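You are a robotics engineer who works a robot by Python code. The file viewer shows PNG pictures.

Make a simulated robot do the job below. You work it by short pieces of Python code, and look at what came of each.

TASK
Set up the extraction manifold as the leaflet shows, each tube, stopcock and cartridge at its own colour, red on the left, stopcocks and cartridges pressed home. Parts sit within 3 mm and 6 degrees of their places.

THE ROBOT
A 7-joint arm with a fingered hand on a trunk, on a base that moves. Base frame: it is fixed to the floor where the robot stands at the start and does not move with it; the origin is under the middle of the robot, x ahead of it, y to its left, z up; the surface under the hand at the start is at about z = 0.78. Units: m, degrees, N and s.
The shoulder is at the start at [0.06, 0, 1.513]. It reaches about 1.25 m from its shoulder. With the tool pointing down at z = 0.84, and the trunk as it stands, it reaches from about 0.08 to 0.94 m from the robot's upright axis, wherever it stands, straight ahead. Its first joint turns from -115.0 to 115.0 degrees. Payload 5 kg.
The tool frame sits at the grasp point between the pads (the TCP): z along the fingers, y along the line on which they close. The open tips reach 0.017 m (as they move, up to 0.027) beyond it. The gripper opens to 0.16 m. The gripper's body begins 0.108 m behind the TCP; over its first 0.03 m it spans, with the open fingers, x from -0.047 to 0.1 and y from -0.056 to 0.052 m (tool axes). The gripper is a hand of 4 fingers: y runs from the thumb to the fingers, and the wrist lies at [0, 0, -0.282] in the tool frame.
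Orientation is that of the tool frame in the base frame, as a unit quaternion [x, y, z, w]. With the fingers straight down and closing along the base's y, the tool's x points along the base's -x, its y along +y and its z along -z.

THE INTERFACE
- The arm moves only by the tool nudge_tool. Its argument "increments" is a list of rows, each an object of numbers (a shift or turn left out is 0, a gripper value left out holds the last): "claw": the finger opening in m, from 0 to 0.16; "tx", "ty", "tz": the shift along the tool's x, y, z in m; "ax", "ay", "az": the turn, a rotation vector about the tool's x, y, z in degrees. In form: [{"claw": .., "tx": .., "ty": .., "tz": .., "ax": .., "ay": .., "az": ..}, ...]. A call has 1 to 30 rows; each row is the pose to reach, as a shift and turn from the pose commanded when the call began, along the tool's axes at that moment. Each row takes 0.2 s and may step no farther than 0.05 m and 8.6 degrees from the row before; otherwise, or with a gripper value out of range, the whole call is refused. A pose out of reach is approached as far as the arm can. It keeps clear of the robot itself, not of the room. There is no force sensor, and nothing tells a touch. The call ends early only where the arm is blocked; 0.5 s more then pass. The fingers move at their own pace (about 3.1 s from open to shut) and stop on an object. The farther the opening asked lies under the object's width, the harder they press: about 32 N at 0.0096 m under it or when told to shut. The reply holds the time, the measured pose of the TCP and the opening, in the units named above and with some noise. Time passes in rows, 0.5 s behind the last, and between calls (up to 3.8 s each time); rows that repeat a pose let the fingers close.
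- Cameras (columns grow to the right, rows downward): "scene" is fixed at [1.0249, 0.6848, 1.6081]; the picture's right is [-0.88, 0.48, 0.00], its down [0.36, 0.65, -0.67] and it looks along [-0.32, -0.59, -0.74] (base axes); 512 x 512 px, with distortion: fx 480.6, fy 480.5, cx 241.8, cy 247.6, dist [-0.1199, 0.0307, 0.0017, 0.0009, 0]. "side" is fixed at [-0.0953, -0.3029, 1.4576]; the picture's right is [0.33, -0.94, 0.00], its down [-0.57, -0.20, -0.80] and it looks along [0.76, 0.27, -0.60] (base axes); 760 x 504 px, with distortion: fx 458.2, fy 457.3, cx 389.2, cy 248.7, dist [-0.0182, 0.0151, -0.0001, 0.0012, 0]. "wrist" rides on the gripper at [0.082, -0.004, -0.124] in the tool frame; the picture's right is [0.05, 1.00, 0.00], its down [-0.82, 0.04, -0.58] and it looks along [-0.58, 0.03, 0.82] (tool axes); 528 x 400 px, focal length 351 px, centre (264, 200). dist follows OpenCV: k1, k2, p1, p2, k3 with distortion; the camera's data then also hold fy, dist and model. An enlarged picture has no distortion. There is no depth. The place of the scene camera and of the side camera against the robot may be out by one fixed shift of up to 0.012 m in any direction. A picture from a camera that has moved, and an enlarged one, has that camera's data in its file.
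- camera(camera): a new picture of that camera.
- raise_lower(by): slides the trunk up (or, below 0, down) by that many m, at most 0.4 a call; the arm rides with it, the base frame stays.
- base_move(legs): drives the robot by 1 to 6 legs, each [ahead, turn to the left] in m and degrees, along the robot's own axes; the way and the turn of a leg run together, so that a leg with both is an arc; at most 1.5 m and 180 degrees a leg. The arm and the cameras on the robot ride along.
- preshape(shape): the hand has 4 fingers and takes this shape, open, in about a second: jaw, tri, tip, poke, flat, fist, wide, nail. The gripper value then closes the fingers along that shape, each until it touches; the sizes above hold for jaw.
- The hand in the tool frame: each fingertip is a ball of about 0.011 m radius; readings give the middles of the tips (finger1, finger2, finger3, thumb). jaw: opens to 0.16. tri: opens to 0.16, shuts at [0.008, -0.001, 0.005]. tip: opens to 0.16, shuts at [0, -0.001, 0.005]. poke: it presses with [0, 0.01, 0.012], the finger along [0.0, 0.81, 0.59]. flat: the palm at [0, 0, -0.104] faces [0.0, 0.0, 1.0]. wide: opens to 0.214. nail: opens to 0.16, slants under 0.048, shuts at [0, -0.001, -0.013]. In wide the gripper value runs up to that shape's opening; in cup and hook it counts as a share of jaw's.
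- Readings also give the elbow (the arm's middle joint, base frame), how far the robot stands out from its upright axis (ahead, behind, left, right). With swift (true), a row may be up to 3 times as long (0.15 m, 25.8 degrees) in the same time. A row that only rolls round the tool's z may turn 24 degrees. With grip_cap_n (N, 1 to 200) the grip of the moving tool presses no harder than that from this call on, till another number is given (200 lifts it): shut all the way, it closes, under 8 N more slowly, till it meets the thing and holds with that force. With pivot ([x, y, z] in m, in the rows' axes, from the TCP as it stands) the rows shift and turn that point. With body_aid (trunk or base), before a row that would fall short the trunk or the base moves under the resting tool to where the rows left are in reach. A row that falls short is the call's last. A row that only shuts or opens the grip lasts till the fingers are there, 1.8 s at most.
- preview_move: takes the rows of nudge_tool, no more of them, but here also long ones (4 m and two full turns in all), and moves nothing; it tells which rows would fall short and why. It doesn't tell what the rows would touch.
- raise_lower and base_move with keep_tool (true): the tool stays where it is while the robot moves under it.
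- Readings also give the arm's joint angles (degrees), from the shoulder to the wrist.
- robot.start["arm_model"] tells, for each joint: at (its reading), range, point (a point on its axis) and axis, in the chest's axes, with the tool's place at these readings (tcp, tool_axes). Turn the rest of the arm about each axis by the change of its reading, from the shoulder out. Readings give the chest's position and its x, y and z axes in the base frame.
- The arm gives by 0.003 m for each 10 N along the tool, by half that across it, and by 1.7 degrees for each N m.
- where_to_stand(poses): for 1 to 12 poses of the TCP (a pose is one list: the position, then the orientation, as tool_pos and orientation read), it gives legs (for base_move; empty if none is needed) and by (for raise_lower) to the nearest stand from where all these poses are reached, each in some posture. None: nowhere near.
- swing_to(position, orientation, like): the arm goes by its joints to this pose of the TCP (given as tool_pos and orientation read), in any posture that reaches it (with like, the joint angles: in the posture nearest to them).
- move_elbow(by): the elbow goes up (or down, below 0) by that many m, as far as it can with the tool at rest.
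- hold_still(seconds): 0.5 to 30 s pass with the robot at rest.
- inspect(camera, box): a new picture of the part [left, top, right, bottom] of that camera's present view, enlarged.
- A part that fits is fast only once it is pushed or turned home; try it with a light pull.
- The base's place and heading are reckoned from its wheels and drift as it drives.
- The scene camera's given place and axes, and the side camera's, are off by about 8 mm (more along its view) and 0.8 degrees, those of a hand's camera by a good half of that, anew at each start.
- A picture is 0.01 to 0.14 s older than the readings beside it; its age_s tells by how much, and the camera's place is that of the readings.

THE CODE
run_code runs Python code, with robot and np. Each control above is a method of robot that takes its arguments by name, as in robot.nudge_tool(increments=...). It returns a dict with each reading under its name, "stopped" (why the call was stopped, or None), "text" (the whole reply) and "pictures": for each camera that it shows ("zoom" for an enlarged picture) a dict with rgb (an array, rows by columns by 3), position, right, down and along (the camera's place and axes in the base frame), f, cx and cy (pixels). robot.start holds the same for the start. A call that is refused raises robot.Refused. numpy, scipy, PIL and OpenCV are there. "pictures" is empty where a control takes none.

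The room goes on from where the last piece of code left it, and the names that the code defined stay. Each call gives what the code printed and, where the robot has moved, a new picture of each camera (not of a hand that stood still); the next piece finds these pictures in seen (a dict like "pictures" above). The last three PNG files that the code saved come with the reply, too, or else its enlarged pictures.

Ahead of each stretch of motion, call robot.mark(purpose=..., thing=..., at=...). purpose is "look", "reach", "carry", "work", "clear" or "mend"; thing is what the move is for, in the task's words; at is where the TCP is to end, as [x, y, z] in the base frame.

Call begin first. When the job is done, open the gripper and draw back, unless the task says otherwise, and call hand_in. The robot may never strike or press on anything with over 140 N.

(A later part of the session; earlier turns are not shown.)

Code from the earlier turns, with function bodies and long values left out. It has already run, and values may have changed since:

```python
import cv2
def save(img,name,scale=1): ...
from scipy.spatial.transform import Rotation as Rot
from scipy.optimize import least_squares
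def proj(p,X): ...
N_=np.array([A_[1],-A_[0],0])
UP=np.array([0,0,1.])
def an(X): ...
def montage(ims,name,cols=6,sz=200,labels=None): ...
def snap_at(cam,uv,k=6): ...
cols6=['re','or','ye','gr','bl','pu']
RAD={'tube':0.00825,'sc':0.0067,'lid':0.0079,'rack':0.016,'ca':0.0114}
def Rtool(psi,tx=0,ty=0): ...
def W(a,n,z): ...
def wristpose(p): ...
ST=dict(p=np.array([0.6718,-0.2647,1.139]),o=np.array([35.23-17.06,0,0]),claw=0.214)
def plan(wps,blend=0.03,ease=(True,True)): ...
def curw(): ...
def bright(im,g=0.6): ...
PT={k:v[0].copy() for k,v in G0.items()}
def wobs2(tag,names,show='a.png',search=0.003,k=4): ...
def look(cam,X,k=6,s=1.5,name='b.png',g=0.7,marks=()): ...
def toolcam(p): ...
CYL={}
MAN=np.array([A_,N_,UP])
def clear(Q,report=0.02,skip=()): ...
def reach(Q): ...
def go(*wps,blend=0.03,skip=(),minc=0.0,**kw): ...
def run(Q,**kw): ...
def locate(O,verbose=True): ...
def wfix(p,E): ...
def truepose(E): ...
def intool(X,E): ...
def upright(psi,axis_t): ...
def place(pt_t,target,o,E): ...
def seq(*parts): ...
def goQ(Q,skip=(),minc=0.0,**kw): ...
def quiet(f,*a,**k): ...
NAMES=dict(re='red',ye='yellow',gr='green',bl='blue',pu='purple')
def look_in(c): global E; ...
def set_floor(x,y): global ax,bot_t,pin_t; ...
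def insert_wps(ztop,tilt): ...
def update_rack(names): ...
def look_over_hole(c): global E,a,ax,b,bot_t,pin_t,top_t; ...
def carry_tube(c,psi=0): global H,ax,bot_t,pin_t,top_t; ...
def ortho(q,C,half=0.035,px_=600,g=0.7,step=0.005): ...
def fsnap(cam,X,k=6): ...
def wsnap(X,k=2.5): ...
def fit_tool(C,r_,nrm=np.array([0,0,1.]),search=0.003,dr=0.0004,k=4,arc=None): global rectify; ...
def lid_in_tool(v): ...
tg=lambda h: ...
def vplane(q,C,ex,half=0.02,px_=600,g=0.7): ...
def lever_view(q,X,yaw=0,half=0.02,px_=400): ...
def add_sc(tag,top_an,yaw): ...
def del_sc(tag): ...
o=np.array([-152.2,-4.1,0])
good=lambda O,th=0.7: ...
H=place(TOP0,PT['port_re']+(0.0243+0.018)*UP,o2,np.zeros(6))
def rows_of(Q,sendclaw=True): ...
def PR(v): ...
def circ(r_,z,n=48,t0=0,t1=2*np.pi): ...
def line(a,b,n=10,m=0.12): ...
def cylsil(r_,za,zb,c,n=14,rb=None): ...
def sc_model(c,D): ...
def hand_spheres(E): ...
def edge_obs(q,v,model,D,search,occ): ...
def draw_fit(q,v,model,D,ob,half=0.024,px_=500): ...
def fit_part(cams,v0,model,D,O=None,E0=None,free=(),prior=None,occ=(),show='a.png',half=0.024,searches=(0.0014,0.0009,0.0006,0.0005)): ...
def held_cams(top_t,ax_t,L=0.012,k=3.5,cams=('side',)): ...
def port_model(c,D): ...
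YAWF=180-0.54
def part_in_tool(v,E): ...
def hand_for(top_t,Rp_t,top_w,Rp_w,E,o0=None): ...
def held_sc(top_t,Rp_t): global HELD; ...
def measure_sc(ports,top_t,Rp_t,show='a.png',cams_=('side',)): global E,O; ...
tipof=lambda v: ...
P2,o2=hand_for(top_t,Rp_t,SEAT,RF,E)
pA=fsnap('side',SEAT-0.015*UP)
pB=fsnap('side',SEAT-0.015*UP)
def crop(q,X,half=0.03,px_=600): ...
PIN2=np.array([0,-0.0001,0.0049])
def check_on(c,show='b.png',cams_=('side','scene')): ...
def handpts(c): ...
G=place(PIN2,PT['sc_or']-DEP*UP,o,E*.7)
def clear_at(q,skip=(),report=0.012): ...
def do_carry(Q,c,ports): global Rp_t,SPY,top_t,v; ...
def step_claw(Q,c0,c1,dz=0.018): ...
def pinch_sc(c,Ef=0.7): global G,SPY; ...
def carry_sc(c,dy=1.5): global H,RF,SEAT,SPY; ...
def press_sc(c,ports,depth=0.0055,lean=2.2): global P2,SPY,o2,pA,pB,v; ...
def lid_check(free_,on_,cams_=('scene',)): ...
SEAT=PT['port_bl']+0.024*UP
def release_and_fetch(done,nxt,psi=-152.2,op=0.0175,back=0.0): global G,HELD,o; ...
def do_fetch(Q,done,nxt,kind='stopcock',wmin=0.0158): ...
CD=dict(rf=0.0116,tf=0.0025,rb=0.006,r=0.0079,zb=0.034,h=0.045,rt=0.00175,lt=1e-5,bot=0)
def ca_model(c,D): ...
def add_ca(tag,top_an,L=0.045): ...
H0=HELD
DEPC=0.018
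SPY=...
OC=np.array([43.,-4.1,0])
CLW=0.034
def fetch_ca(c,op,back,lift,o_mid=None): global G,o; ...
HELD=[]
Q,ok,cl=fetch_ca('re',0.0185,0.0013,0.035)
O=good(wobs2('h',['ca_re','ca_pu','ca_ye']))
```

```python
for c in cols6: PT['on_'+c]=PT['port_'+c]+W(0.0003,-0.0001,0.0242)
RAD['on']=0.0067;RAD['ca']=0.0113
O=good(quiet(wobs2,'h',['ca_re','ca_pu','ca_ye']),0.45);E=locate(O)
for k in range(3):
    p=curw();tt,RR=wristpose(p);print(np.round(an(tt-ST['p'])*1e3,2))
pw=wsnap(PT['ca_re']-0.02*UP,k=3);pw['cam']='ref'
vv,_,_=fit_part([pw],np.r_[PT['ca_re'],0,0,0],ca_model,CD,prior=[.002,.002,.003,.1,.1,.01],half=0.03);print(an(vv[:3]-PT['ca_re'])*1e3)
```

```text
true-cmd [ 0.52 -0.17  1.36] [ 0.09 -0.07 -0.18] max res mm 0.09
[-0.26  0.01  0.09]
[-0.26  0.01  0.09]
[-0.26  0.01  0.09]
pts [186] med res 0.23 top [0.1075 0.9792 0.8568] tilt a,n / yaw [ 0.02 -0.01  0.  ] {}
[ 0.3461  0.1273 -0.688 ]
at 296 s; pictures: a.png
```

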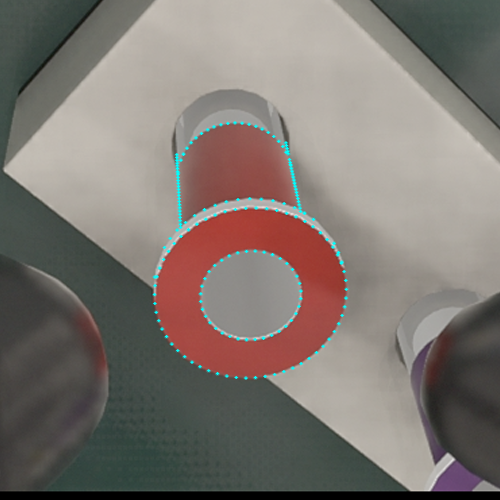

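```python
AXC=Rtool(*OC).T@(-UP);TOPC=PIN2-DEPC*AXC
def pinch_ca(c,Ef=0.7):
    global G,SPY
    SPY=0.094;Eu=E*Ef;Eu[2]=min(max(Eu[2],-0.0005),0.0006);G=place(PIN2,PT['ca_'+c]-DEPC*UP,o,Eu)
    Q=seq(dict(wps=[dict(p=G,v=0.013)]),[np.r_[G,o,0.0]])
    r=goQ(Q,skip=('ca_'+c+'_b',),grip_cap_n=10,minc=0.0005)
    save(bright(snap_at('wrist',(264,190),k=2.5)['rgb']),'b.png',1.5)
    f=fit_tool(TOPC,0.0113,nrm=AXC);print('top in tool',np.round(f['C']*1e3,2),round(f['r']*1e3,2),round(f['inl'],2))
    if not(0.009<r['width']<0.016) or np.linalg.norm((f['C']-TOPC)[:2])>0.003: raise RuntimeError('odd grasp')
    CYL.pop('ca_'+c);CYL.pop('ca_'+c+'_b')
pinch_ca('re');look('side',PT['ca_re'],k=5,name='c.png');
```

```text
5 rows; every row is in reach ; {'caholder': (13.7, 4.0, 36.0), 'wall': (12.9, 4.0, 54.0), 'ca_re': (2.7, 5.0, 38.0), 'ca_ye': (13.1, 5.0, 4.0), 'ca_pu': (8.9, 5.0, 16.0), 'ca_ye_b': (16.7, 5.0, 4.0), 'ca_pu_b': (12.6, 5.0, 16.0), 'leaflet': (11.4, 4.0, 24.0)}
t 299.1 stop None an [0.1052 0.9799 0.8448] err mm [-1.4  0.5  1. ] rot err [ 0.08 -0.02 -0.31] w 0.0117 J [24.3, 99.2, -34.9, 38.5, -132.4, -55.1, 13.3] chest z 1.5067
  tips [[0.0295, 0.1092, -0.0017], [0.0, 0.0143, 0.0065], [-0.029, 0.1132, -0.0049], [0.0002, -0.0182, 0.0041]]
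top in tool [ -2.02   1.61 -13.02] 11.51 0.88
at 299 s; pictures: scene, wrist, side, b.png, c.png
```

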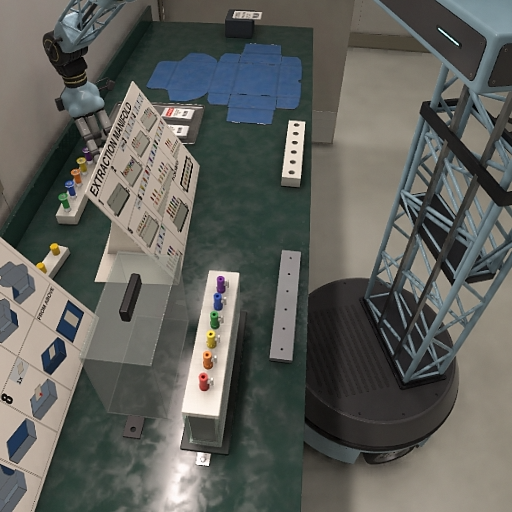

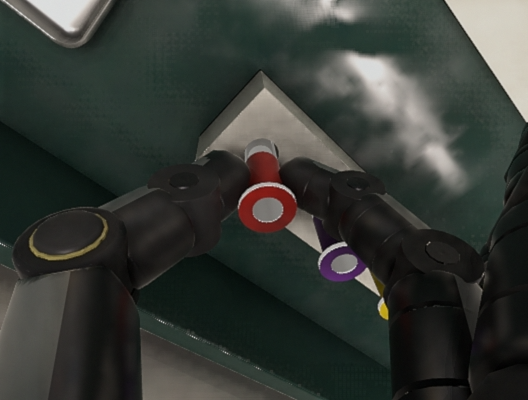

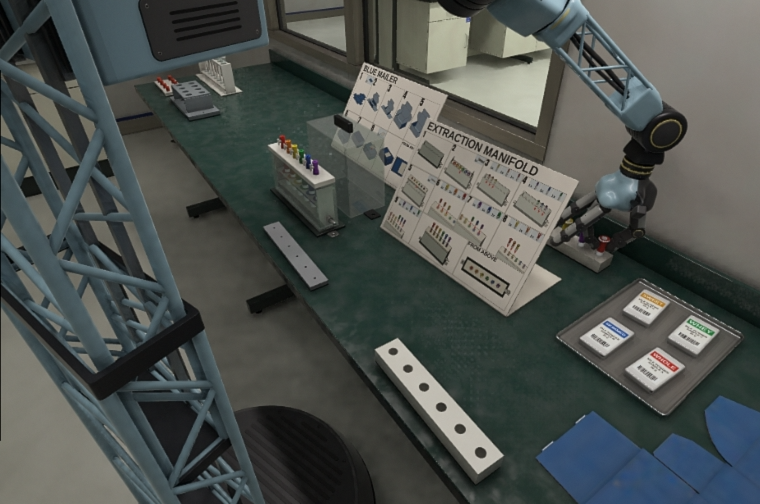

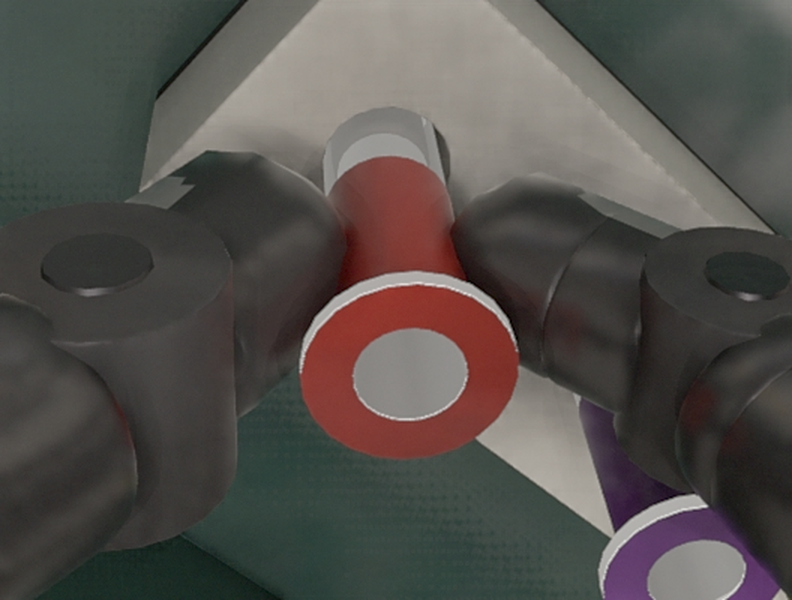

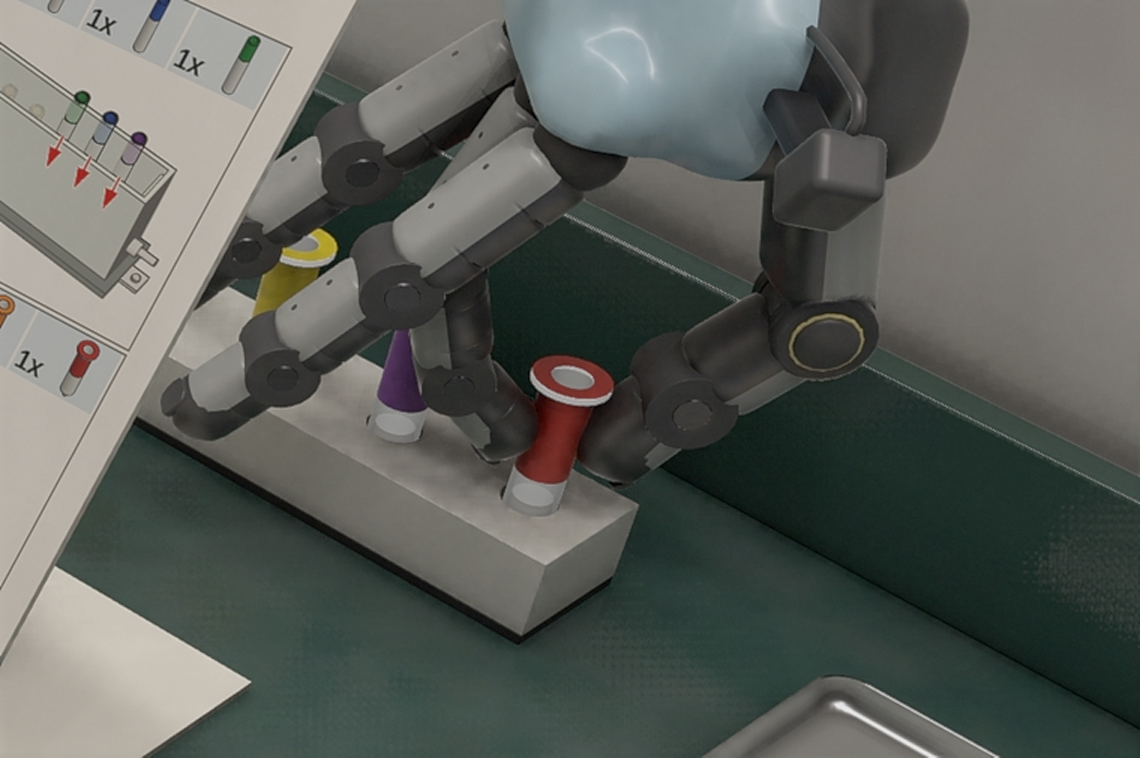

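```python
LC=0.076
def held_ca(top_t,ax_t,L):
    global HELD
    HELD=[np.r_[top_t+ax_t*s,r_] for s,r_ in[(0.002,.0117),(.015,.008),(.025,.008),(.035,.008),(.045,.008),(L-.0145,.008),(L-.0018,.0018)]]
def carry_ca(c,top_t,ax_t,gap,psi=70):
    global H
    held_ca(top_t,ax_t,LC);oh=upright(psi,ax_t);H=place(top_t,PT['on_'+c]+(LC+gap)*UP,oh,np.r_[W(-0.0005,0,0),0,0,0]);G0=ST['p'].copy();g=an(G0);h=an(H);o0=ST['o'].copy()
    zt_=1.046+LC-0.013+0.024
    wps=[dict(p=G0+0.03*UP,v=0.013,b=0.002),dict(p=G0+0.06*UP,v=0.03,b=0.004),dict(p=W(g[0],g[1]-0.005,zt_),o=o0,b=0.07),dict(p=W(g[0]+(h[0]-g[0])*0.55,g[1]+(h[1]-g[1])*0.62,zt_),o=o0*0.4+oh*0.6,b=0.08),
         dict(p=H+0.065*UP,o=oh,b=0.035),dict(p=H+0.016*UP,v=0.025,b=0.002),dict(p=H,v=0.008)]
    Q=plan(wps);print(len(Q),reach(Q),{k:tuple(map(float,x)) for k,x in clear(Q,report=0.03).items()});return Q
Q=carry_ca('re',TOPC,AXC,0.008);print(np.round(np.c_[Q[:,:3]@MAN.T,Q[:,3]],3))
```

```text
32 (True, 'every row is in reach') {'table': (1.0, 1.0, 61.0), 'caholder': (-22.5, 1.0, 60.0), 'wall': (12.9, 1.0, 54.0), 'ca_ye': (13.8, 1.0, 4.0), 'ca_pu': (9.1, 1.0, 16.0), 'on_re': (8.2, 32.0, 61.0), 'on_re_lv': (15.6, 32.0, 61.0), 'on_re_hub': (16.7, 32.0, 61.0), 'ca_ye_b': (17.3, 1.0, 4.0), 'ca_pu_b': (12.7, 1.0, 16.0), 'leaflet': (24.2, 15.0, 61.0)}
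[[ 0.107  0.979  0.85  43.   ]
 [ 0.107  0.979  0.863 43.   ]
 [ 0.107  0.979  0.878 43.   ]
 [ 0.107  0.979  0.91  43.   ]
 [ 0.107  0.978  0.954 43.   ]
 [ 0.107  0.977  0.998 43.   ]
 [ 0.107  0.976  1.042 43.   ]
 [ 0.109  0.974  1.086 43.075]
 [ 0.128  0.961  1.122 43.851]
 [ 0.163  0.937  1.133 45.267]
 [ 0.199  0.913  1.133 46.758]
 [ 0.236  0.889  1.133 48.249]
 [ 0.273  0.864  1.133 49.74 ]
 [ 0.31   0.84   1.133 51.231]
 [ 0.346  0.816  1.133 52.723]
 [ 0.383  0.791  1.133 54.214]
 [ 0.42   0.767  1.133 55.705]
 [ 0.457  0.743  1.133 57.19 ]
 [ 0.494  0.719  1.132 58.632]
 [ 0.532  0.698  1.129 60.019]
 [ 0.571  0.677  1.126 61.351]
 [ 0.61   0.657  1.121 62.645]
 [ 0.649  0.637  1.117 63.939]
 [ 0.689  0.618  1.112 65.233]
 [ 0.728  0.598  1.108 66.527]
 [ 0.767  0.578  1.103 67.821]
 [ 0.806  0.558  1.099 69.109]
 [ 0.831  0.546  1.083 69.93 ]
 [ 0.833  0.545  1.058 70.   ]
 [ 0.833  0.545  1.043 70.   ]
 [ 0.833  0.545  1.035 70.   ]
 [ 0.833  0.545  1.031 70.   ]]
at 299 s; pictures: scene, wrist, side
```

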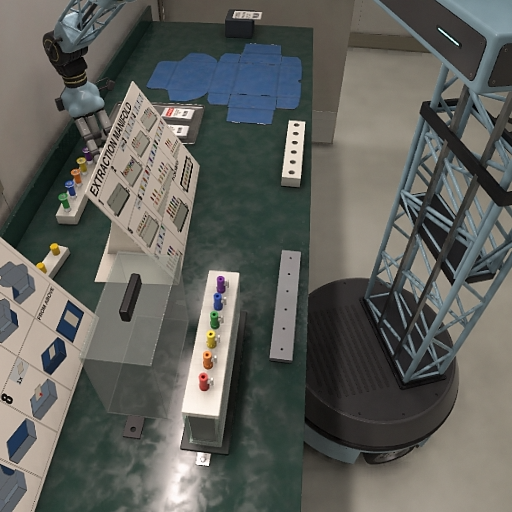

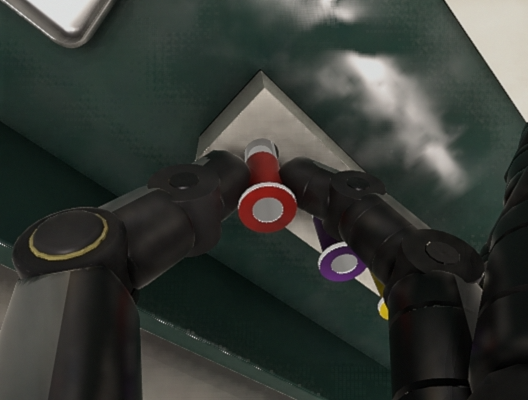

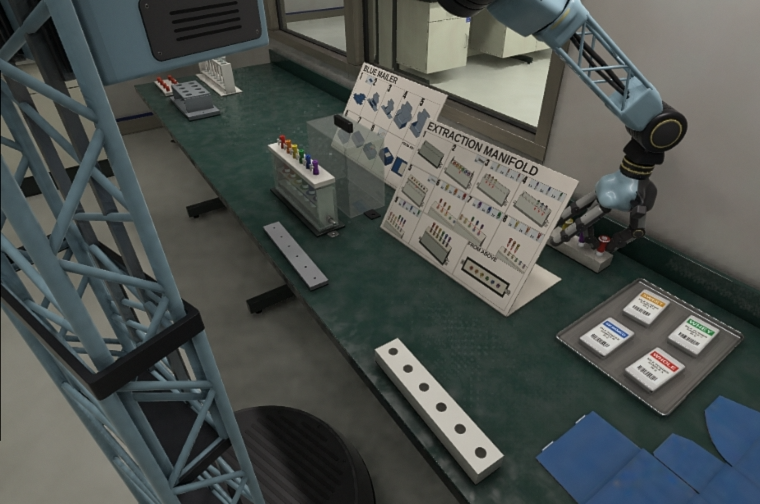

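```python
def carry_ca(c,top_t,ax_t,gap,psi=70):
    global H
    held_ca(top_t,ax_t,LC);oh=upright(psi,ax_t);H=place(top_t,PT['on_'+c]+(LC+gap)*UP,oh,np.r_[W(-0.0005,0,0),0,0,0]);G0=ST['p'].copy();g=an(G0);h=an(H);o0=ST['o'].copy()
    zt_=1.046+LC-0.013+0.024;V=0.049
    wps=[dict(p=G0+0.028*UP,v=0.014,b=0.002),dict(p=G0+0.06*UP,v=0.035,b=0.004),dict(p=W(g[0],g[1]-0.005,zt_),o=o0,b=0.07,v=V),dict(p=W(g[0]+(h[0]-g[0])*0.55,g[1]+(h[1]-g[1])*0.62,zt_),o=o0*0.4+oh*0.6,b=0.08,v=V),
         dict(p=H+0.065*UP,o=oh,b=0.035,v=V),dict(p=H+0.014*UP,v=0.027,b=0.002),dict(p=H,v=0.008)]
    Q=plan(wps);print(len(Q));return Q
Q=carry_ca('re',TOPC,AXC,0.008)
robot.mark(purpose='carry',thing='red cartridge',at=H.tolist())
goQ(Q,skip=('table','caholder'),minc=0.004,grip_cap_n=20)
O=good(wobs2('x',['on_re','on_or','on_ye']),0.6);E=locate(O);t,R=truepose(E)
X=t+R@(TOPC+0.05*AXC);q=fsnap('side',X);d=X-q['position'];ex=np.cross(d,UP);ex/=np.linalg.norm(ex);save(vplane(q,X,ex,half=0.056,px_=1120),'b.png')
save(bright(snap_at('wrist',(264,160),k=2.5)['rgb']),'c.png',2)
```

```text
29
29 rows; every row is in reach ; {'wall': (12.9, 1.0, 54.0), 'ca_ye': (13.8, 1.0, 3.0), 'ca_pu': (9.1, 1.0, 16.0), 'on_re': (8.2, 29.0, 61.0), 'on_re_lv': (15.6, 29.0, 61.0), 'on_re_hub': (16.7, 29.0, 61.0), 'ca_ye_b': (17.3, 1.0, 4.0), 'ca_pu_b': (12.8, 1.0, 16.0)}
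t 305.5 stop None an [0.832  0.5442 1.0306] err mm [-0.8 -0.4 -0.2] rot err [ 0.35  0.08 -0.07] w 0.0118 J [-49.5, 59.7, -20.7, 106.7, -125.2, -27.3, 24.8] chest z 1.5067
  tips [[0.03, 0.0948, 0.0039], [0.0002, 0.0156, 0.0044], [-0.03, 0.094, 0.0036], [0.0003, -0.0169, 0.003]]
on_re [ 0.42 -1.08  0.  ] 6.77 0.83
on_or [ 0.32 -1.21  0.  ] 6.76 0.97
true-cmd [0.35 0.12 0.21] [ 0.16 -0.05  0.03] max res mm 0.07
at 305 s; pictures: scene, wrist, side, a.png, b.png, c.png
```

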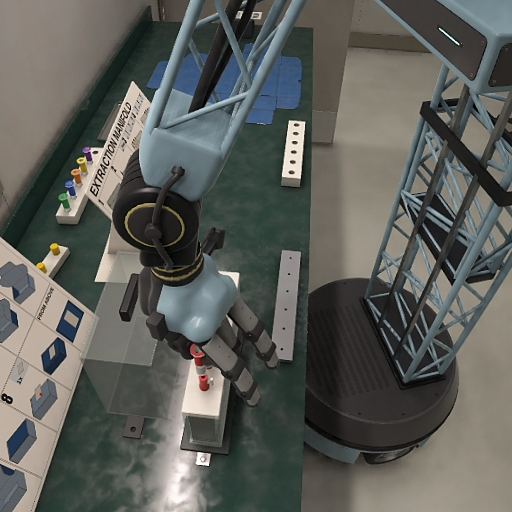

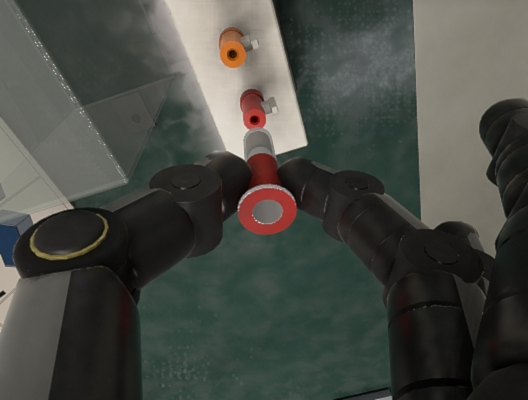

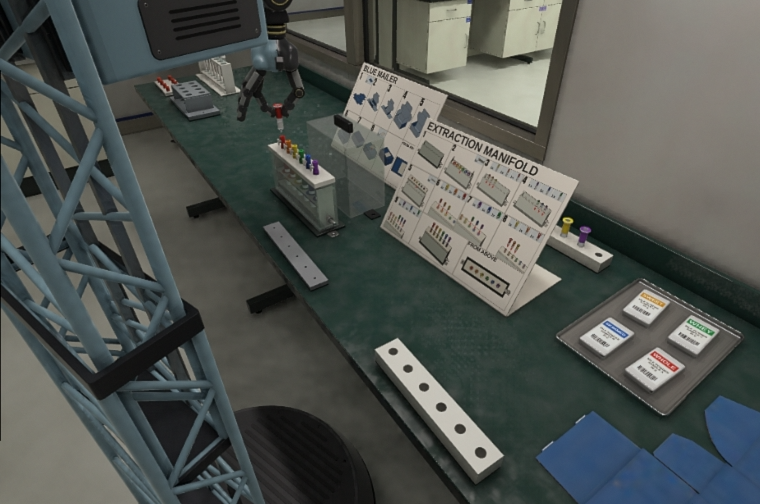

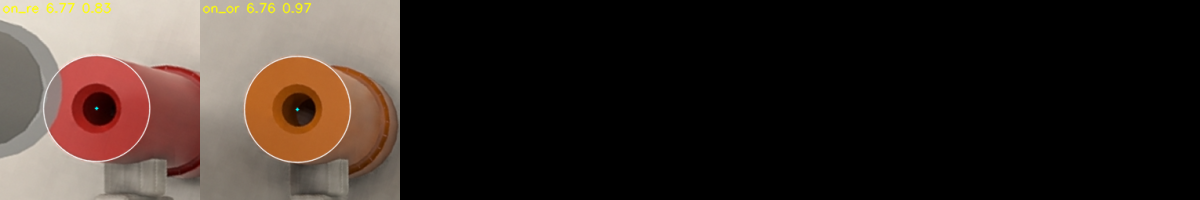

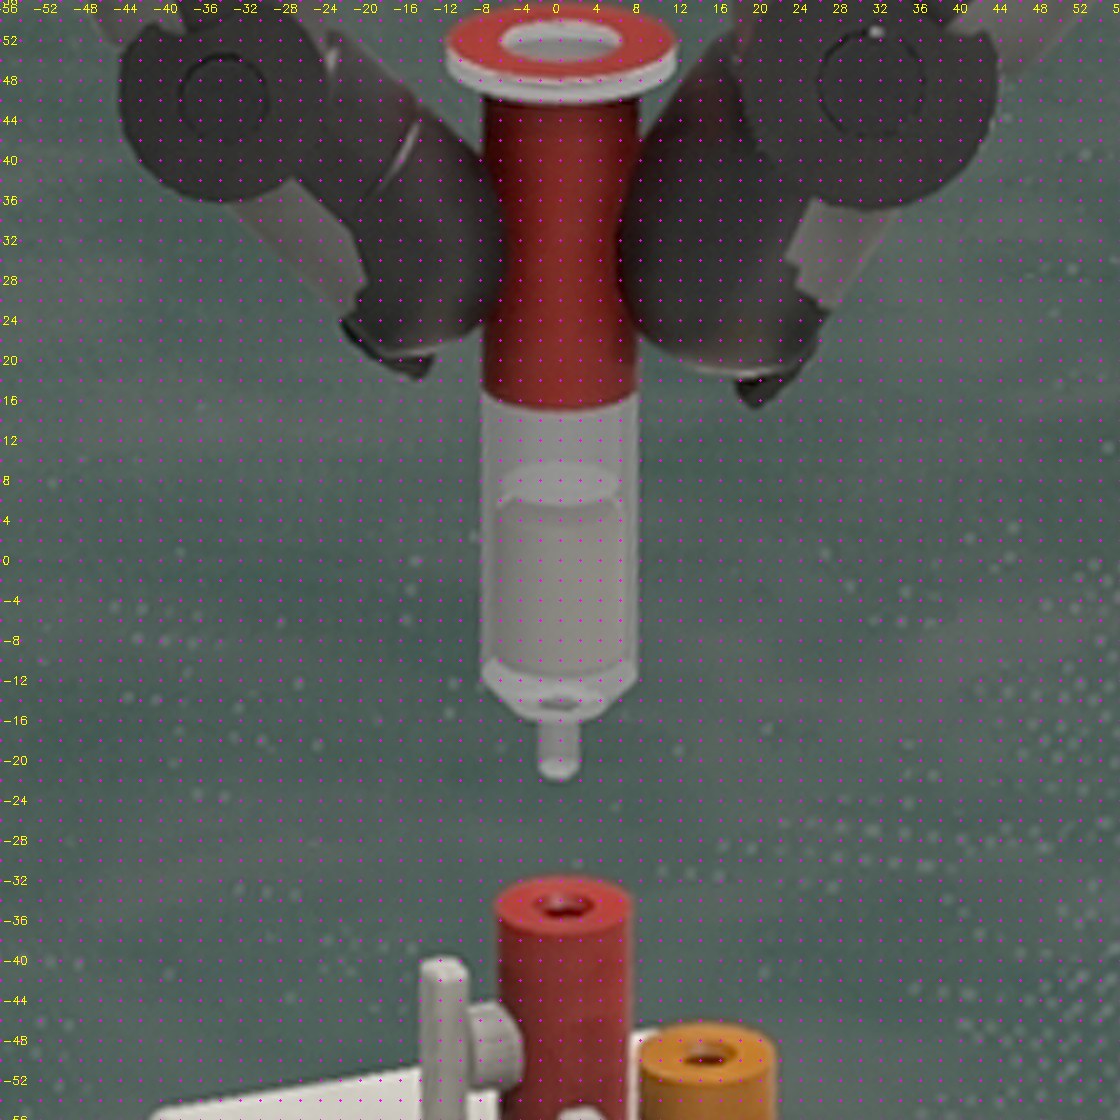

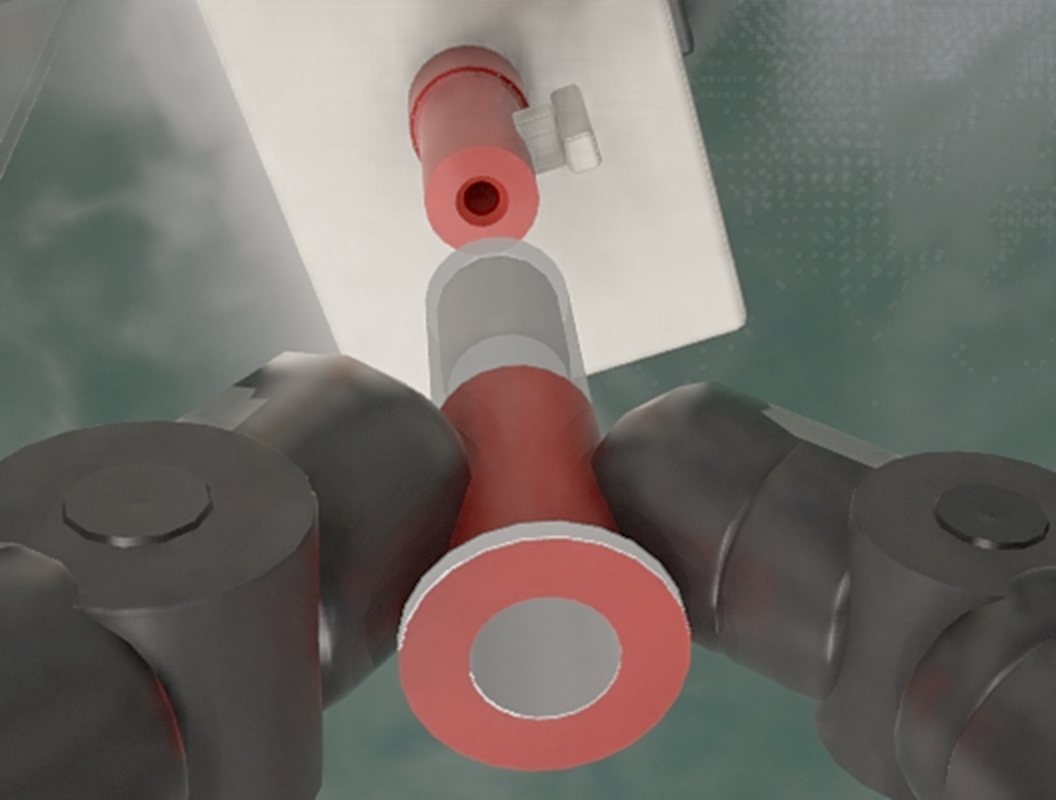

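```python
CD.update(h=0.063,hc=0.0665,rc=0.0045,rt=0.00195,L=0.073,r2=0.0078)
def ca_model2(c,D):
    Ed=[circ(D['rf'],0,60),circ(D['rb'],0,36)]
    s,(t0,t1)=cylsil(D['rf'],0,-D['tf'],c,2);Ed+=[circ(D['rf'],-D['tf'],24,t0,t1)]
    s,(t0,t1)=cylsil(D['r'],-D['tf'],-D['zb'],c,20);Ed+=s+[circ(D['r'],-D['zb'],24,t0,t1)]
    s,_=cylsil(D['r2'],-D['zb'],-D['h'],c,20);Ed+=s
    steep=c[2]+D['h']>0.9*np.hypot(c[0],c[1])
    if steep: Ed+=[circ(D['r2'],-D['h'],36,t0,t1)]
    else:
        s,(t0,t1)=cylsil(D['rc'],0,0,c,2);Ed+=[circ(D['rc'],-D['hc'],5,t0+.2,t0+1.0),circ(D['rc'],-D['hc'],5,t1-.9,t1-.1)]
    s,(t0,t1)=cylsil(D['rt'],-D['hc']-0.0015,-D['L']+0.0005,c,12);Ed+=s+[circ(D['rt']*.8,-D['L'],8,t0+.5,t1-.3)]
    P=np.concatenate([e[0] for e in Ed]);T=np.concatenate([e[1] for e in Ed])
    def inside(X,m):
        rad=np.hypot(X[...,0],X[...,1]);z=X[...,2];return (rad<D['r2']-m-0.0001)&(z<-m)&(z>-D['h']+m)|(rad<D['rf']-m)&(z<-m)&(z>-D['tf']+m)
    return P,T,np.ones(len(P),bool),inside
def occ_hand():
    S=hand_spheres(E);return np.r_[S[[12,36]]-[0,0,0,0.001],S[:12],S[13:36],S[37:55]]
def ca_cams(top_t,ax_t,cams_=('side','scene')):
    t,R=truepose(E);return [snap_at('wrist',proj(toolcam(curw()),top_t+0.025*ax_t)[0],k=2.8)]+[fsnap(k,t+R@(top_t+0.04*ax_t)) for k in cams_]
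cams=ca_cams(TOPC,AXC);t,R=truepose(E);v0=np.r_[t+R@TOPC+0.002*UP,0,0,0]
v,E,D2=fit_part(cams,v0,ca_model2,CD,O=O,E0=E,occ=occ_hand(),half=0.042,prior=[.002,.002,.002,5,5,.01],searches=(0.002,0.0012,0.0008))
v,E,D2=fit_part(cams,v,ca_model2,CD,O=O,E0=E,occ=occ_hand(),half=0.042,prior=[.002,.002,.002,5,5,.01],free=('h','hc','rt','L','r2','r','zb'),searches=(0.0008,0.0006,0.0005))
tipc=lambda v,D=None:v[:3]-PR(v)[:,2]*(D or CD)['L']
print('E',np.round(an(E[:3])*1e3,2),'top in tool',intool(v[:3],E)*1e3,'tip - hole',an(tipc(v,D2)-PT['on_re'])*1e3)
```

```text
code105:7: RuntimeWarning: invalid value encountered in divide
  a=np.array(a,float);b=np.array(b,float);t=np.linspace(m,1-m,n)[:,None];return a+(b-a)*t,np.tile((b-a)/np.linalg.norm(b-a),(n,1))
pts [0, 244, 147] med res 0.34 top [0.8351 0.5452 1.0454] tilt a,n / yaw [ 0.3  -0.19 -0.  ] {}
pts [0, 244, 146] med res 0.29 top [0.8351 0.5452 1.0455] tilt a,n / yaw [ 0.28 -0.19 -0.  ] {'h': np.float64(63.42), 'hc': np.float64(66.66), 'rt': np.float64(2.04), 'L': np.float64(73.21), 'r2': np.float64(7.81), 'r': np.float64(7.82), 'zb': np.float64(34.3)}
E [ 0.47  0.15 -0.08] top in tool [ -1.7805   1.2514 -14.701 ] tip - hole [ 2.3969  0.499  12.3585]
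at 305 s; pictures: a.png
```

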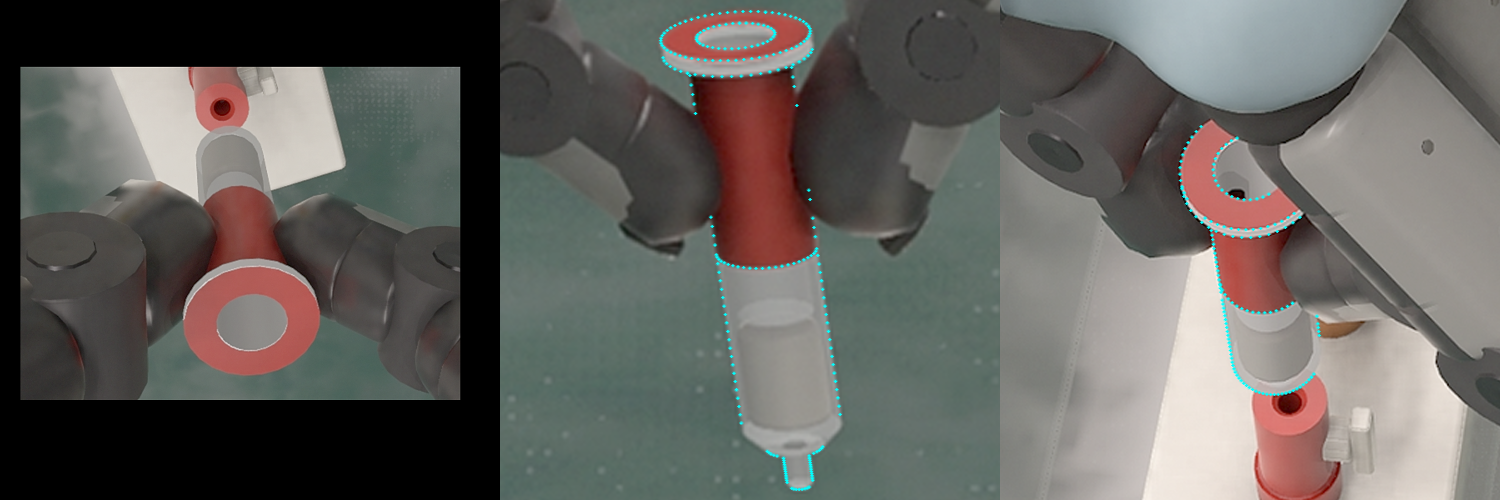

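```python
import warnings;warnings.filterwarnings('ignore')
def occ_hand():
    S=hand_spheres(E);return np.r_[S[[12,36]]-[0,0,0,0.001],S[:12],S[13:36],S[37:52]]
v,E,D2=fit_part(cams,v,ca_model2,CD,O=O,E0=E,occ=occ_hand(),half=0.042,prior=[.002,.002,.002,5,5,.01],free=('h','hc','rt','L','r2','r','zb','rf'),searches=(0.0009,0.0006,0.0005))
print('E',np.round(an(E[:3])*1e3,2),'top in tool',intool(v[:3],E)*1e3,'tip - hole',an(tipc(v,D2)-PT['on_re'])*1e3)
CD.update({k:D2[k] for k in('h','hc','rt','L','r2','r','zb','rf')});LC=CD['L']
```

```text
pts [216, 242, 146] med res 0.25 top [0.8351 0.5452 1.0455] tilt a,n / yaw [ 0.26 -0.13 -0.  ] {'h': np.float64(63.36), 'hc': np.float64(66.68), 'rt': np.float64(2.04), 'L': np.float64(73.23), 'r2': np.float64(7.76), 'r': np.float64(7.84), 'zb': np.float64(34.29), 'rf': np.float64(11.42)}
E [ 0.53  0.34 -0.18] top in tool [ -1.6338   1.4525 -14.792 ] tip - hole [ 2.4715  0.5134 12.334 ]
at 305 s; pictures: a.png
```

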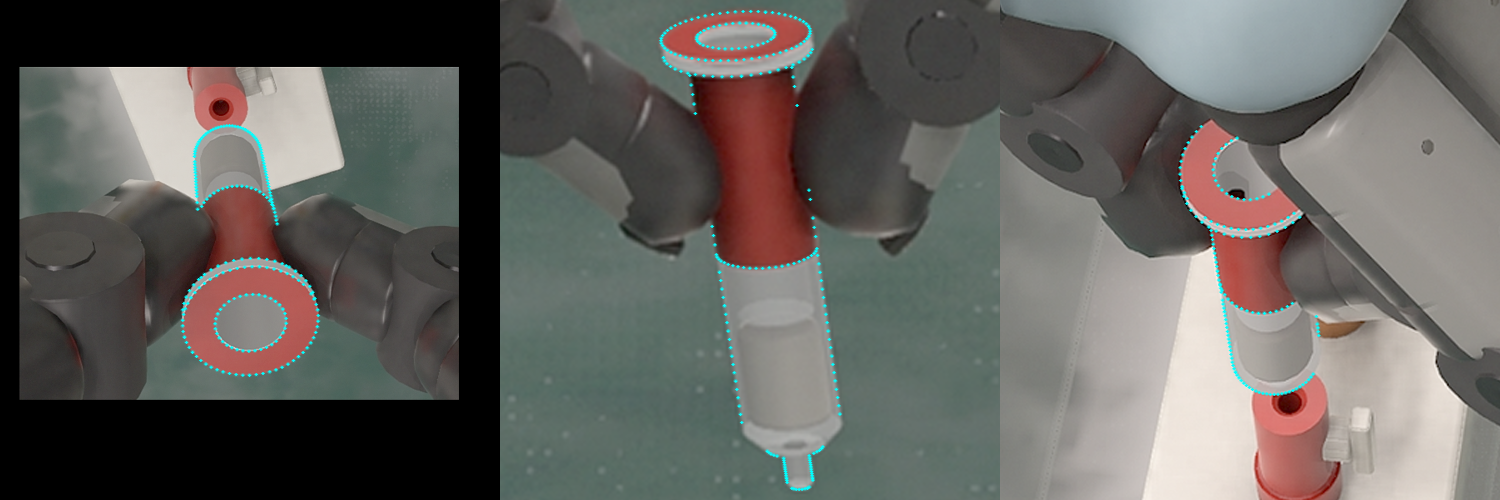

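```python
def ca_in_tool(v,E):
    t,R=truepose(E);return R.T@(v[:3]-t),R.T@(-PR(v)[:,2])
def hand_ca(top_t,ax_t,top_w,E,psi=None):
    dR=Rot.from_rotvec(E[3:]).as_matrix();psi=ST['o'][0] if psi is None else psi
    s=least_squares(lambda x:(dR@Rtool(psi,*x)@ax_t)[:2],ST['o'][1:]);oo=np.array([psi,*s.x])
    return top_w-dR@Rtool(*oo)@top_t-E[:3],oo
def measure_ca(c,marks_,top_t,ax_t,first=False,th=0.6):
    global E,O
    O=good(quiet(wobs2,'x',marks_,show=None),th)
    if O: E=locate(O)
    t,R=truepose(E);ax=R@ax_t;v0=np.r_[t+R@top_t,np.degrees(-ax@N_)*-1*0,0,0]
    s=least_squares(lambda x:(PR(np.r_[0,0,0,x,0])[:,2]+ax)[:2],[0,0]);v0[3:5]=s.x
    cams=ca_cams(top_t,ax_t);kw=dict(O=O,occ=occ_hand(),half=0.042,prior=[.002,.002,.002,5,5,.01])
    if not O:
        cams[0]=wfix(cams[0],E);cams[0]['cam']='ref';kw['O']=None;cams=cams[1:]
    v=v0
    if first: v,E1,_=quiet(fit_part,cams,v,ca_model2,CD,E0=E,searches=(0.0028,0.002,0.0013),show=None,**kw)
    v,E1,_=fit_part(cams,v,ca_model2,CD,E0=E,searches=(0.0012,0.0008,0.0006,0.0005),**kw)
    if O: E=E1
    print([o_['name'] for o_ in O],'E',np.round(an(E[:3])*1e3,2),'top in tool',np.round(intool(v[:3],E)*1e3,2),'tip - hole',np.round(an(tipc(v)-PT['on_'+c])*1e3,2));return v
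top_t,ax_t=ca_in_tool(v,E);held_ca(top_t,ax_t,LC)
P1,o1=hand_ca(top_t,ax_t,PT['on_re']+(LC+0.002)*UP,E*0.6);print(an(P1-ST['p'])*1e3,o1)
go(dict(p=P1,o=o1,v=0.006),skip=('on_re',))
v=measure_ca('re',['on_re','on_or'],top_t,ax_t)
```

```text
[ -2.3931  -0.6405 -10.4118] [70.     -3.9991 -0.1312]
3 rows; every row is in reach ; {'on_re_lv': (np.float64(11.3), 3, 61), 'on_re_hub': (np.float64(11.0), 3, 61)}
t 306.4 stop None an [0.8289 0.5443 1.0206] err mm [-1.5  0.4  0.2] rot err [-0.08 -0.01  0.03] w 0.0118 J [-48.9, 60.4, -19.8, 106.9, -124.2, -25.6, 23.7] chest z 1.5067
  tips [[0.03, 0.0948, 0.0039], [0.0002, 0.0156, 0.0044], [-0.03, 0.094, 0.0036], [0.0003, -0.0169, 0.003]]
true-cmd [-0.37  0.25 -0.73] [-0.   -0.02  0.06] max res mm 0.04
pts [217, 238, 145] med res 0.25 top [0.8318 0.5442 1.0348] tilt a,n / yaw [-0.21 -0.12  0.  ] {}
['on_or'] E [-0.39  0.15 -0.3 ] top in tool [ -1.7    1.47 -14.68] tip - hole [-0.77  0.16  1.7 ]
at 306 s; pictures: scene, wrist, side, a.png
```

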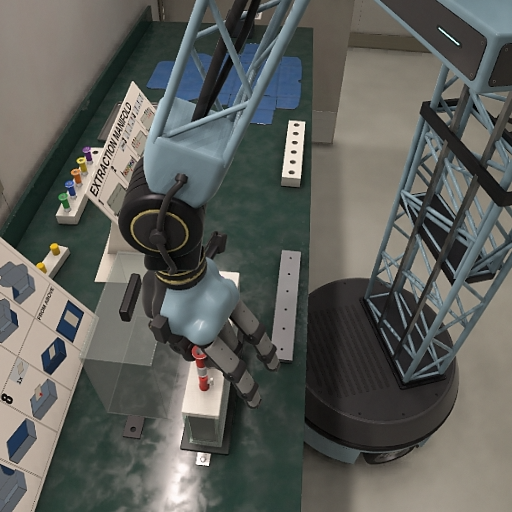

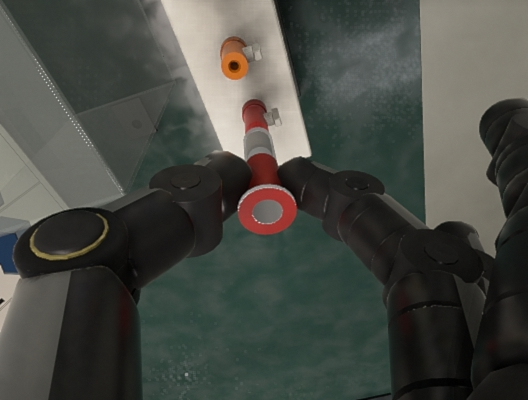

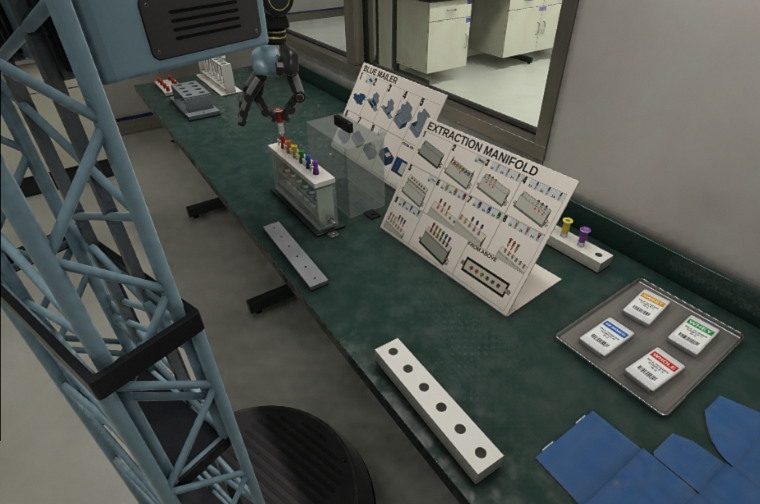

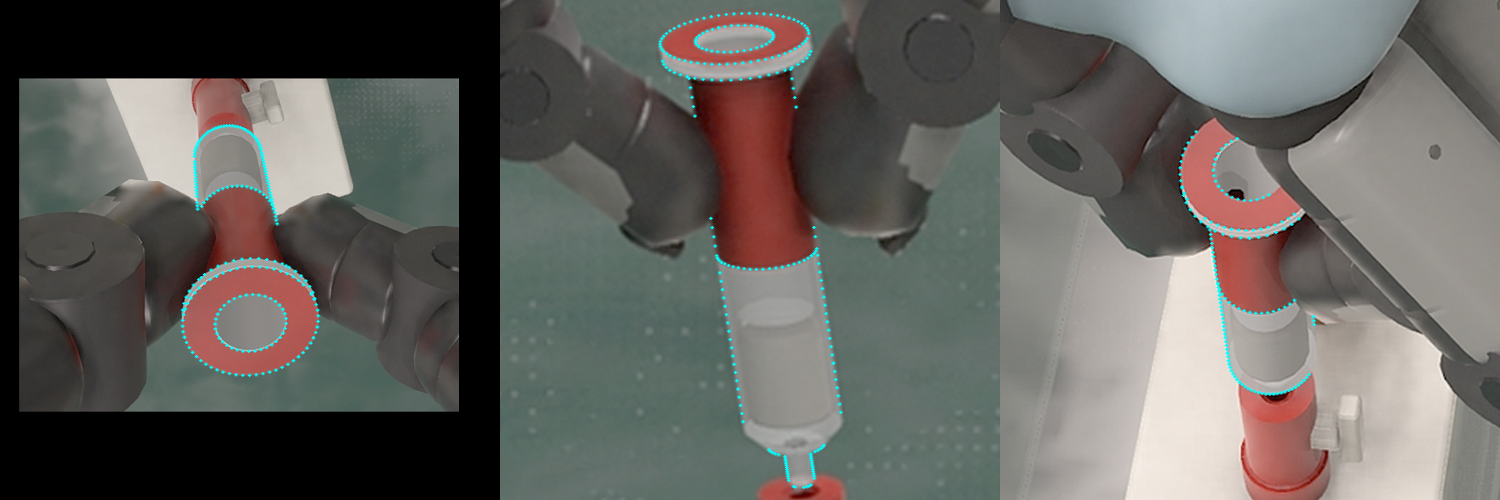

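```python
def press_ca(c,marks_,depth=0.0055,Ef=0.8):
    global P2,o2,v,pA,SEAT,top_t,ax_t
    top_t,ax_t=ca_in_tool(v,E);held_ca(top_t,ax_t,LC);SEAT=PT['on_'+c]+CD['hc']*UP
    Eu=E.copy();Eu[:3]=Ef*E[:3]+(1-Ef)*W(-0.0003,0.0001,0);Eu[3:]*=0.7
    P2,o2=hand_ca(top_t,ax_t,SEAT,Eu);print('move',np.round(an(P2-ST['p'])*1e3,2),np.round(o2,2))
    cl=clear_at(np.r_[P2-0.002*UP,o2,0.0],('on_'+c,'on_'+c+'_lv','on_'+c+'_hub'),0.012);print(cl)
    if min([x[0] for x in cl.values()]+[9])<2: raise RuntimeError('tight')
    robot.mark(purpose='work',thing='press %s cartridge home'%NAMES[c],at=(P2-depth*UP).tolist())
    z0=(ST['p']-P2)[2];Q=np.array([np.r_[P2+d*UP,o2,0.0] for d in(min(0.0082,z0-0.0008),0.005,0.002,-0.001,-0.0035,-depth)])
    run(Q);pA=fsnap('side',SEAT-0.05*UP)
    v=measure_ca(c,marks_,top_t,ax_t);print('top - seat',np.round(an(v[:3]-SEAT)*1e3,2))
    save(crop(pA,PT['on_'+c],half=0.02),'b.png')
press_ca('re',['on_or'])
```

```text
move [ 0.63  0.07 -8.32] [70.   -4.21 -0.14]
{}
t 308.0 stop None an [0.8309 0.5436 1.0104] err mm [-0.2 -0.4  3.8] rot err [-0.35 -0.01  0.03] w 0.0121 J [-48.6, 61.5, -19.3, 106.2, -123.6, -25.2, 23.2] chest z 1.5065
  tips [[0.03, 0.0948, 0.0039], [0.0002, 0.0156, 0.0044], [-0.03, 0.094, 0.0036], [0.0003, -0.0169, 0.003]]
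true-cmd [0.03 0.5  3.15] [-0.18  0.   -0.03] max res mm 0.03
pts [212, 109, 137] med res 0.36 top [0.8323 0.5443 1.0248] tilt a,n / yaw [-0.04 -0.17  0.  ] {}
['on_or'] E [-0.37  0.42  1.81] top in tool [ -1.53   1.83 -16.3 ] tip - hole [-0.36  0.01 -8.36]
top - seat [-0.14 -0.04 -1.81]
at 308 s; pictures: scene, wrist, side, a.png, b.png
```

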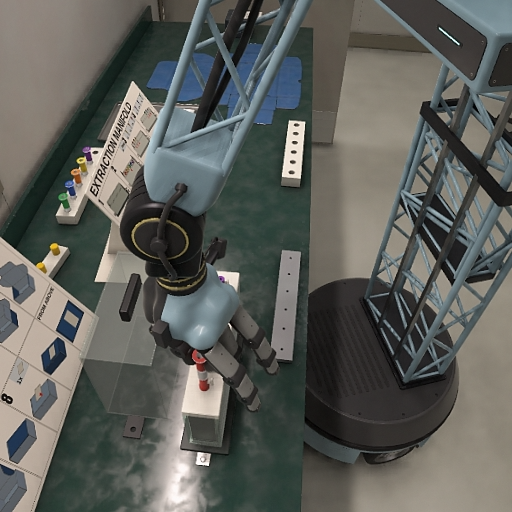

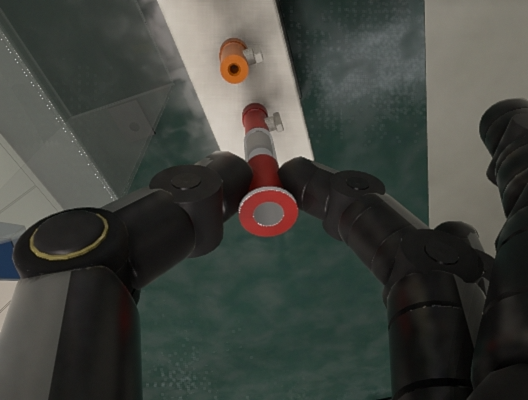

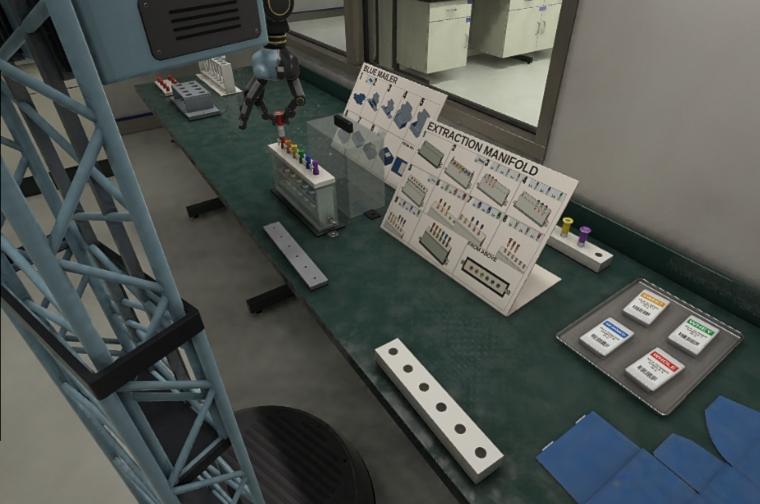

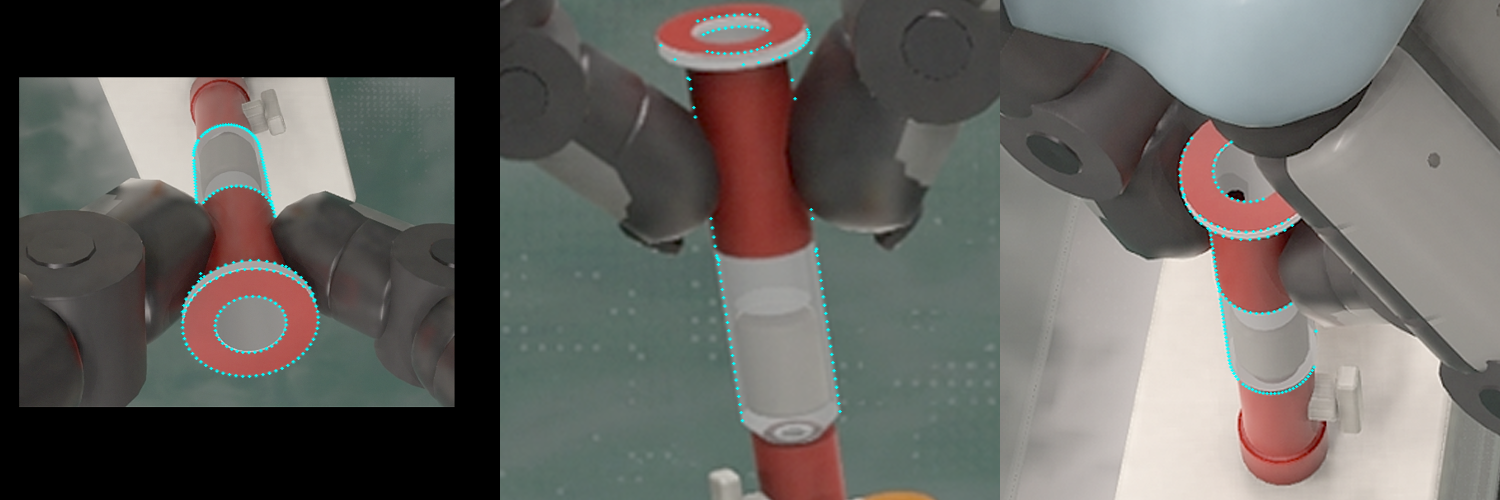

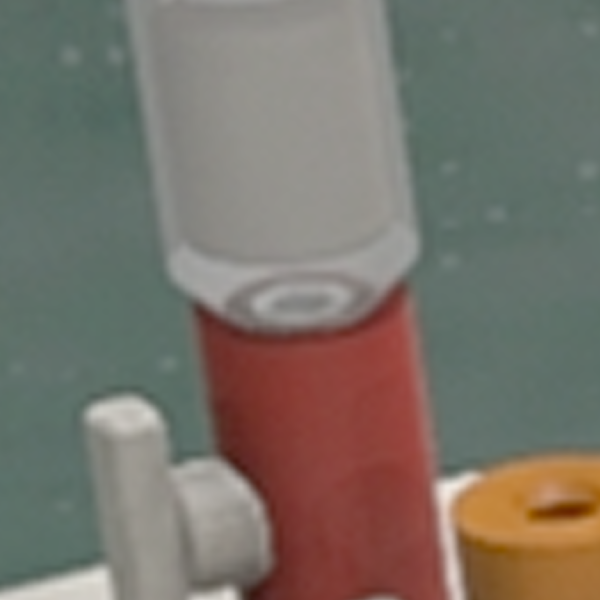

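```python
def fit_seated(c,cams_=('side',),show=None,dz=0):
    S=PT['on_'+c]+(CD['hc']+dz)*UP
    vv,_,_=quiet(fit_part,[fsnap(k,S-0.035*UP) for k in cams_],np.r_[S,0,0,0],ca_model2,dict(CD,L=CD['hc']+0.002),occ=occ_hand(),half=0.042,prior=[.0004,.0004,.002,.5,.5,.01],searches=(0.0014,0.0009,0.0006),show=show)
    return np.round(an(vv[:3]-S)*1e3+[0,0,dz*1e3],2),np.round(vv[3:5],2)
def shift_px(q0,q1,X,half=0.008):
    "how far the picture round X moved, in mm (right, up)"
    a,b=[cv2.cvtColor(crop(q,X,half,160),cv2.COLOR_RGB2GRAY).astype(np.float32) for q in(q0,q1)];M=np.eye(2,3,dtype=np.float32)
    try: cv2.findTransformECC(a,b,M,cv2.MOTION_TRANSLATION,(3,100,1e-5),None,5)
    except cv2.error: return None
    return np.round(np.array([M[0,2],-M[1,2]])*2*half/160*1e3,2)
def pull_ca(c,up_=0.0018):
    global pB
    print('pressed: top - seat',fit_seated(c,('side','scene'),'a.png'))
    robot.mark(purpose='work',thing='light pull on %s cartridge'%NAMES[c],at=(P2+up_*UP).tolist())
    run(np.array([np.r_[P2+d*UP,o2,0.0] for d in(-0.0015,up_)]));cmp_ca(c)
def cmp_ca(c):
    global pB
    pB=fsnap('side',SEAT-0.05*UP);X=PT['on_'+c]
    print('rise: band',shift_px(pA,pB,X+0.032*UP,0.01),'stopcock',shift_px(pA,pB,X-0.012*UP-0.01*N_,0.008),'port',shift_px(pA,pB,X-0.03*UP,0.009))
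    ims=[crop(q,X-0.002*UP,half=0.04) for q in(pA,pB)]
    for im in ims:
        for y in range(0,600,50): cv2.line(im,(0,y),(600,y),(0,255,0),1)
    montage(ims,'b.png',cols=2,sz=600)
pull_ca('re')
```

```text
pressed: top - seat (array([ 0.66, -0.13, -0.27]), array([-0.13, -0.57]))
t 308.8 stop None an [0.8311 0.5436 1.0143] err mm [ 0.  -0.4  0.4] rot err [-0.28 -0.1   0.03] w 0.0123 J [-48.1, 60.9, -18.7, 106.3, -125.2, -24.9, 24.4] chest z 1.5078
  tips [[0.03, 0.0948, 0.0039], [0.0002, 0.0156, 0.0044], [-0.03, 0.094, 0.0036], [0.0003, -0.0169, 0.003]]
rise: band [0.05 2.85] stopcock [0.13 2.73] port [0.14 2.48]
at 309 s; pictures: scene, wrist, side, a.png, b.png
```

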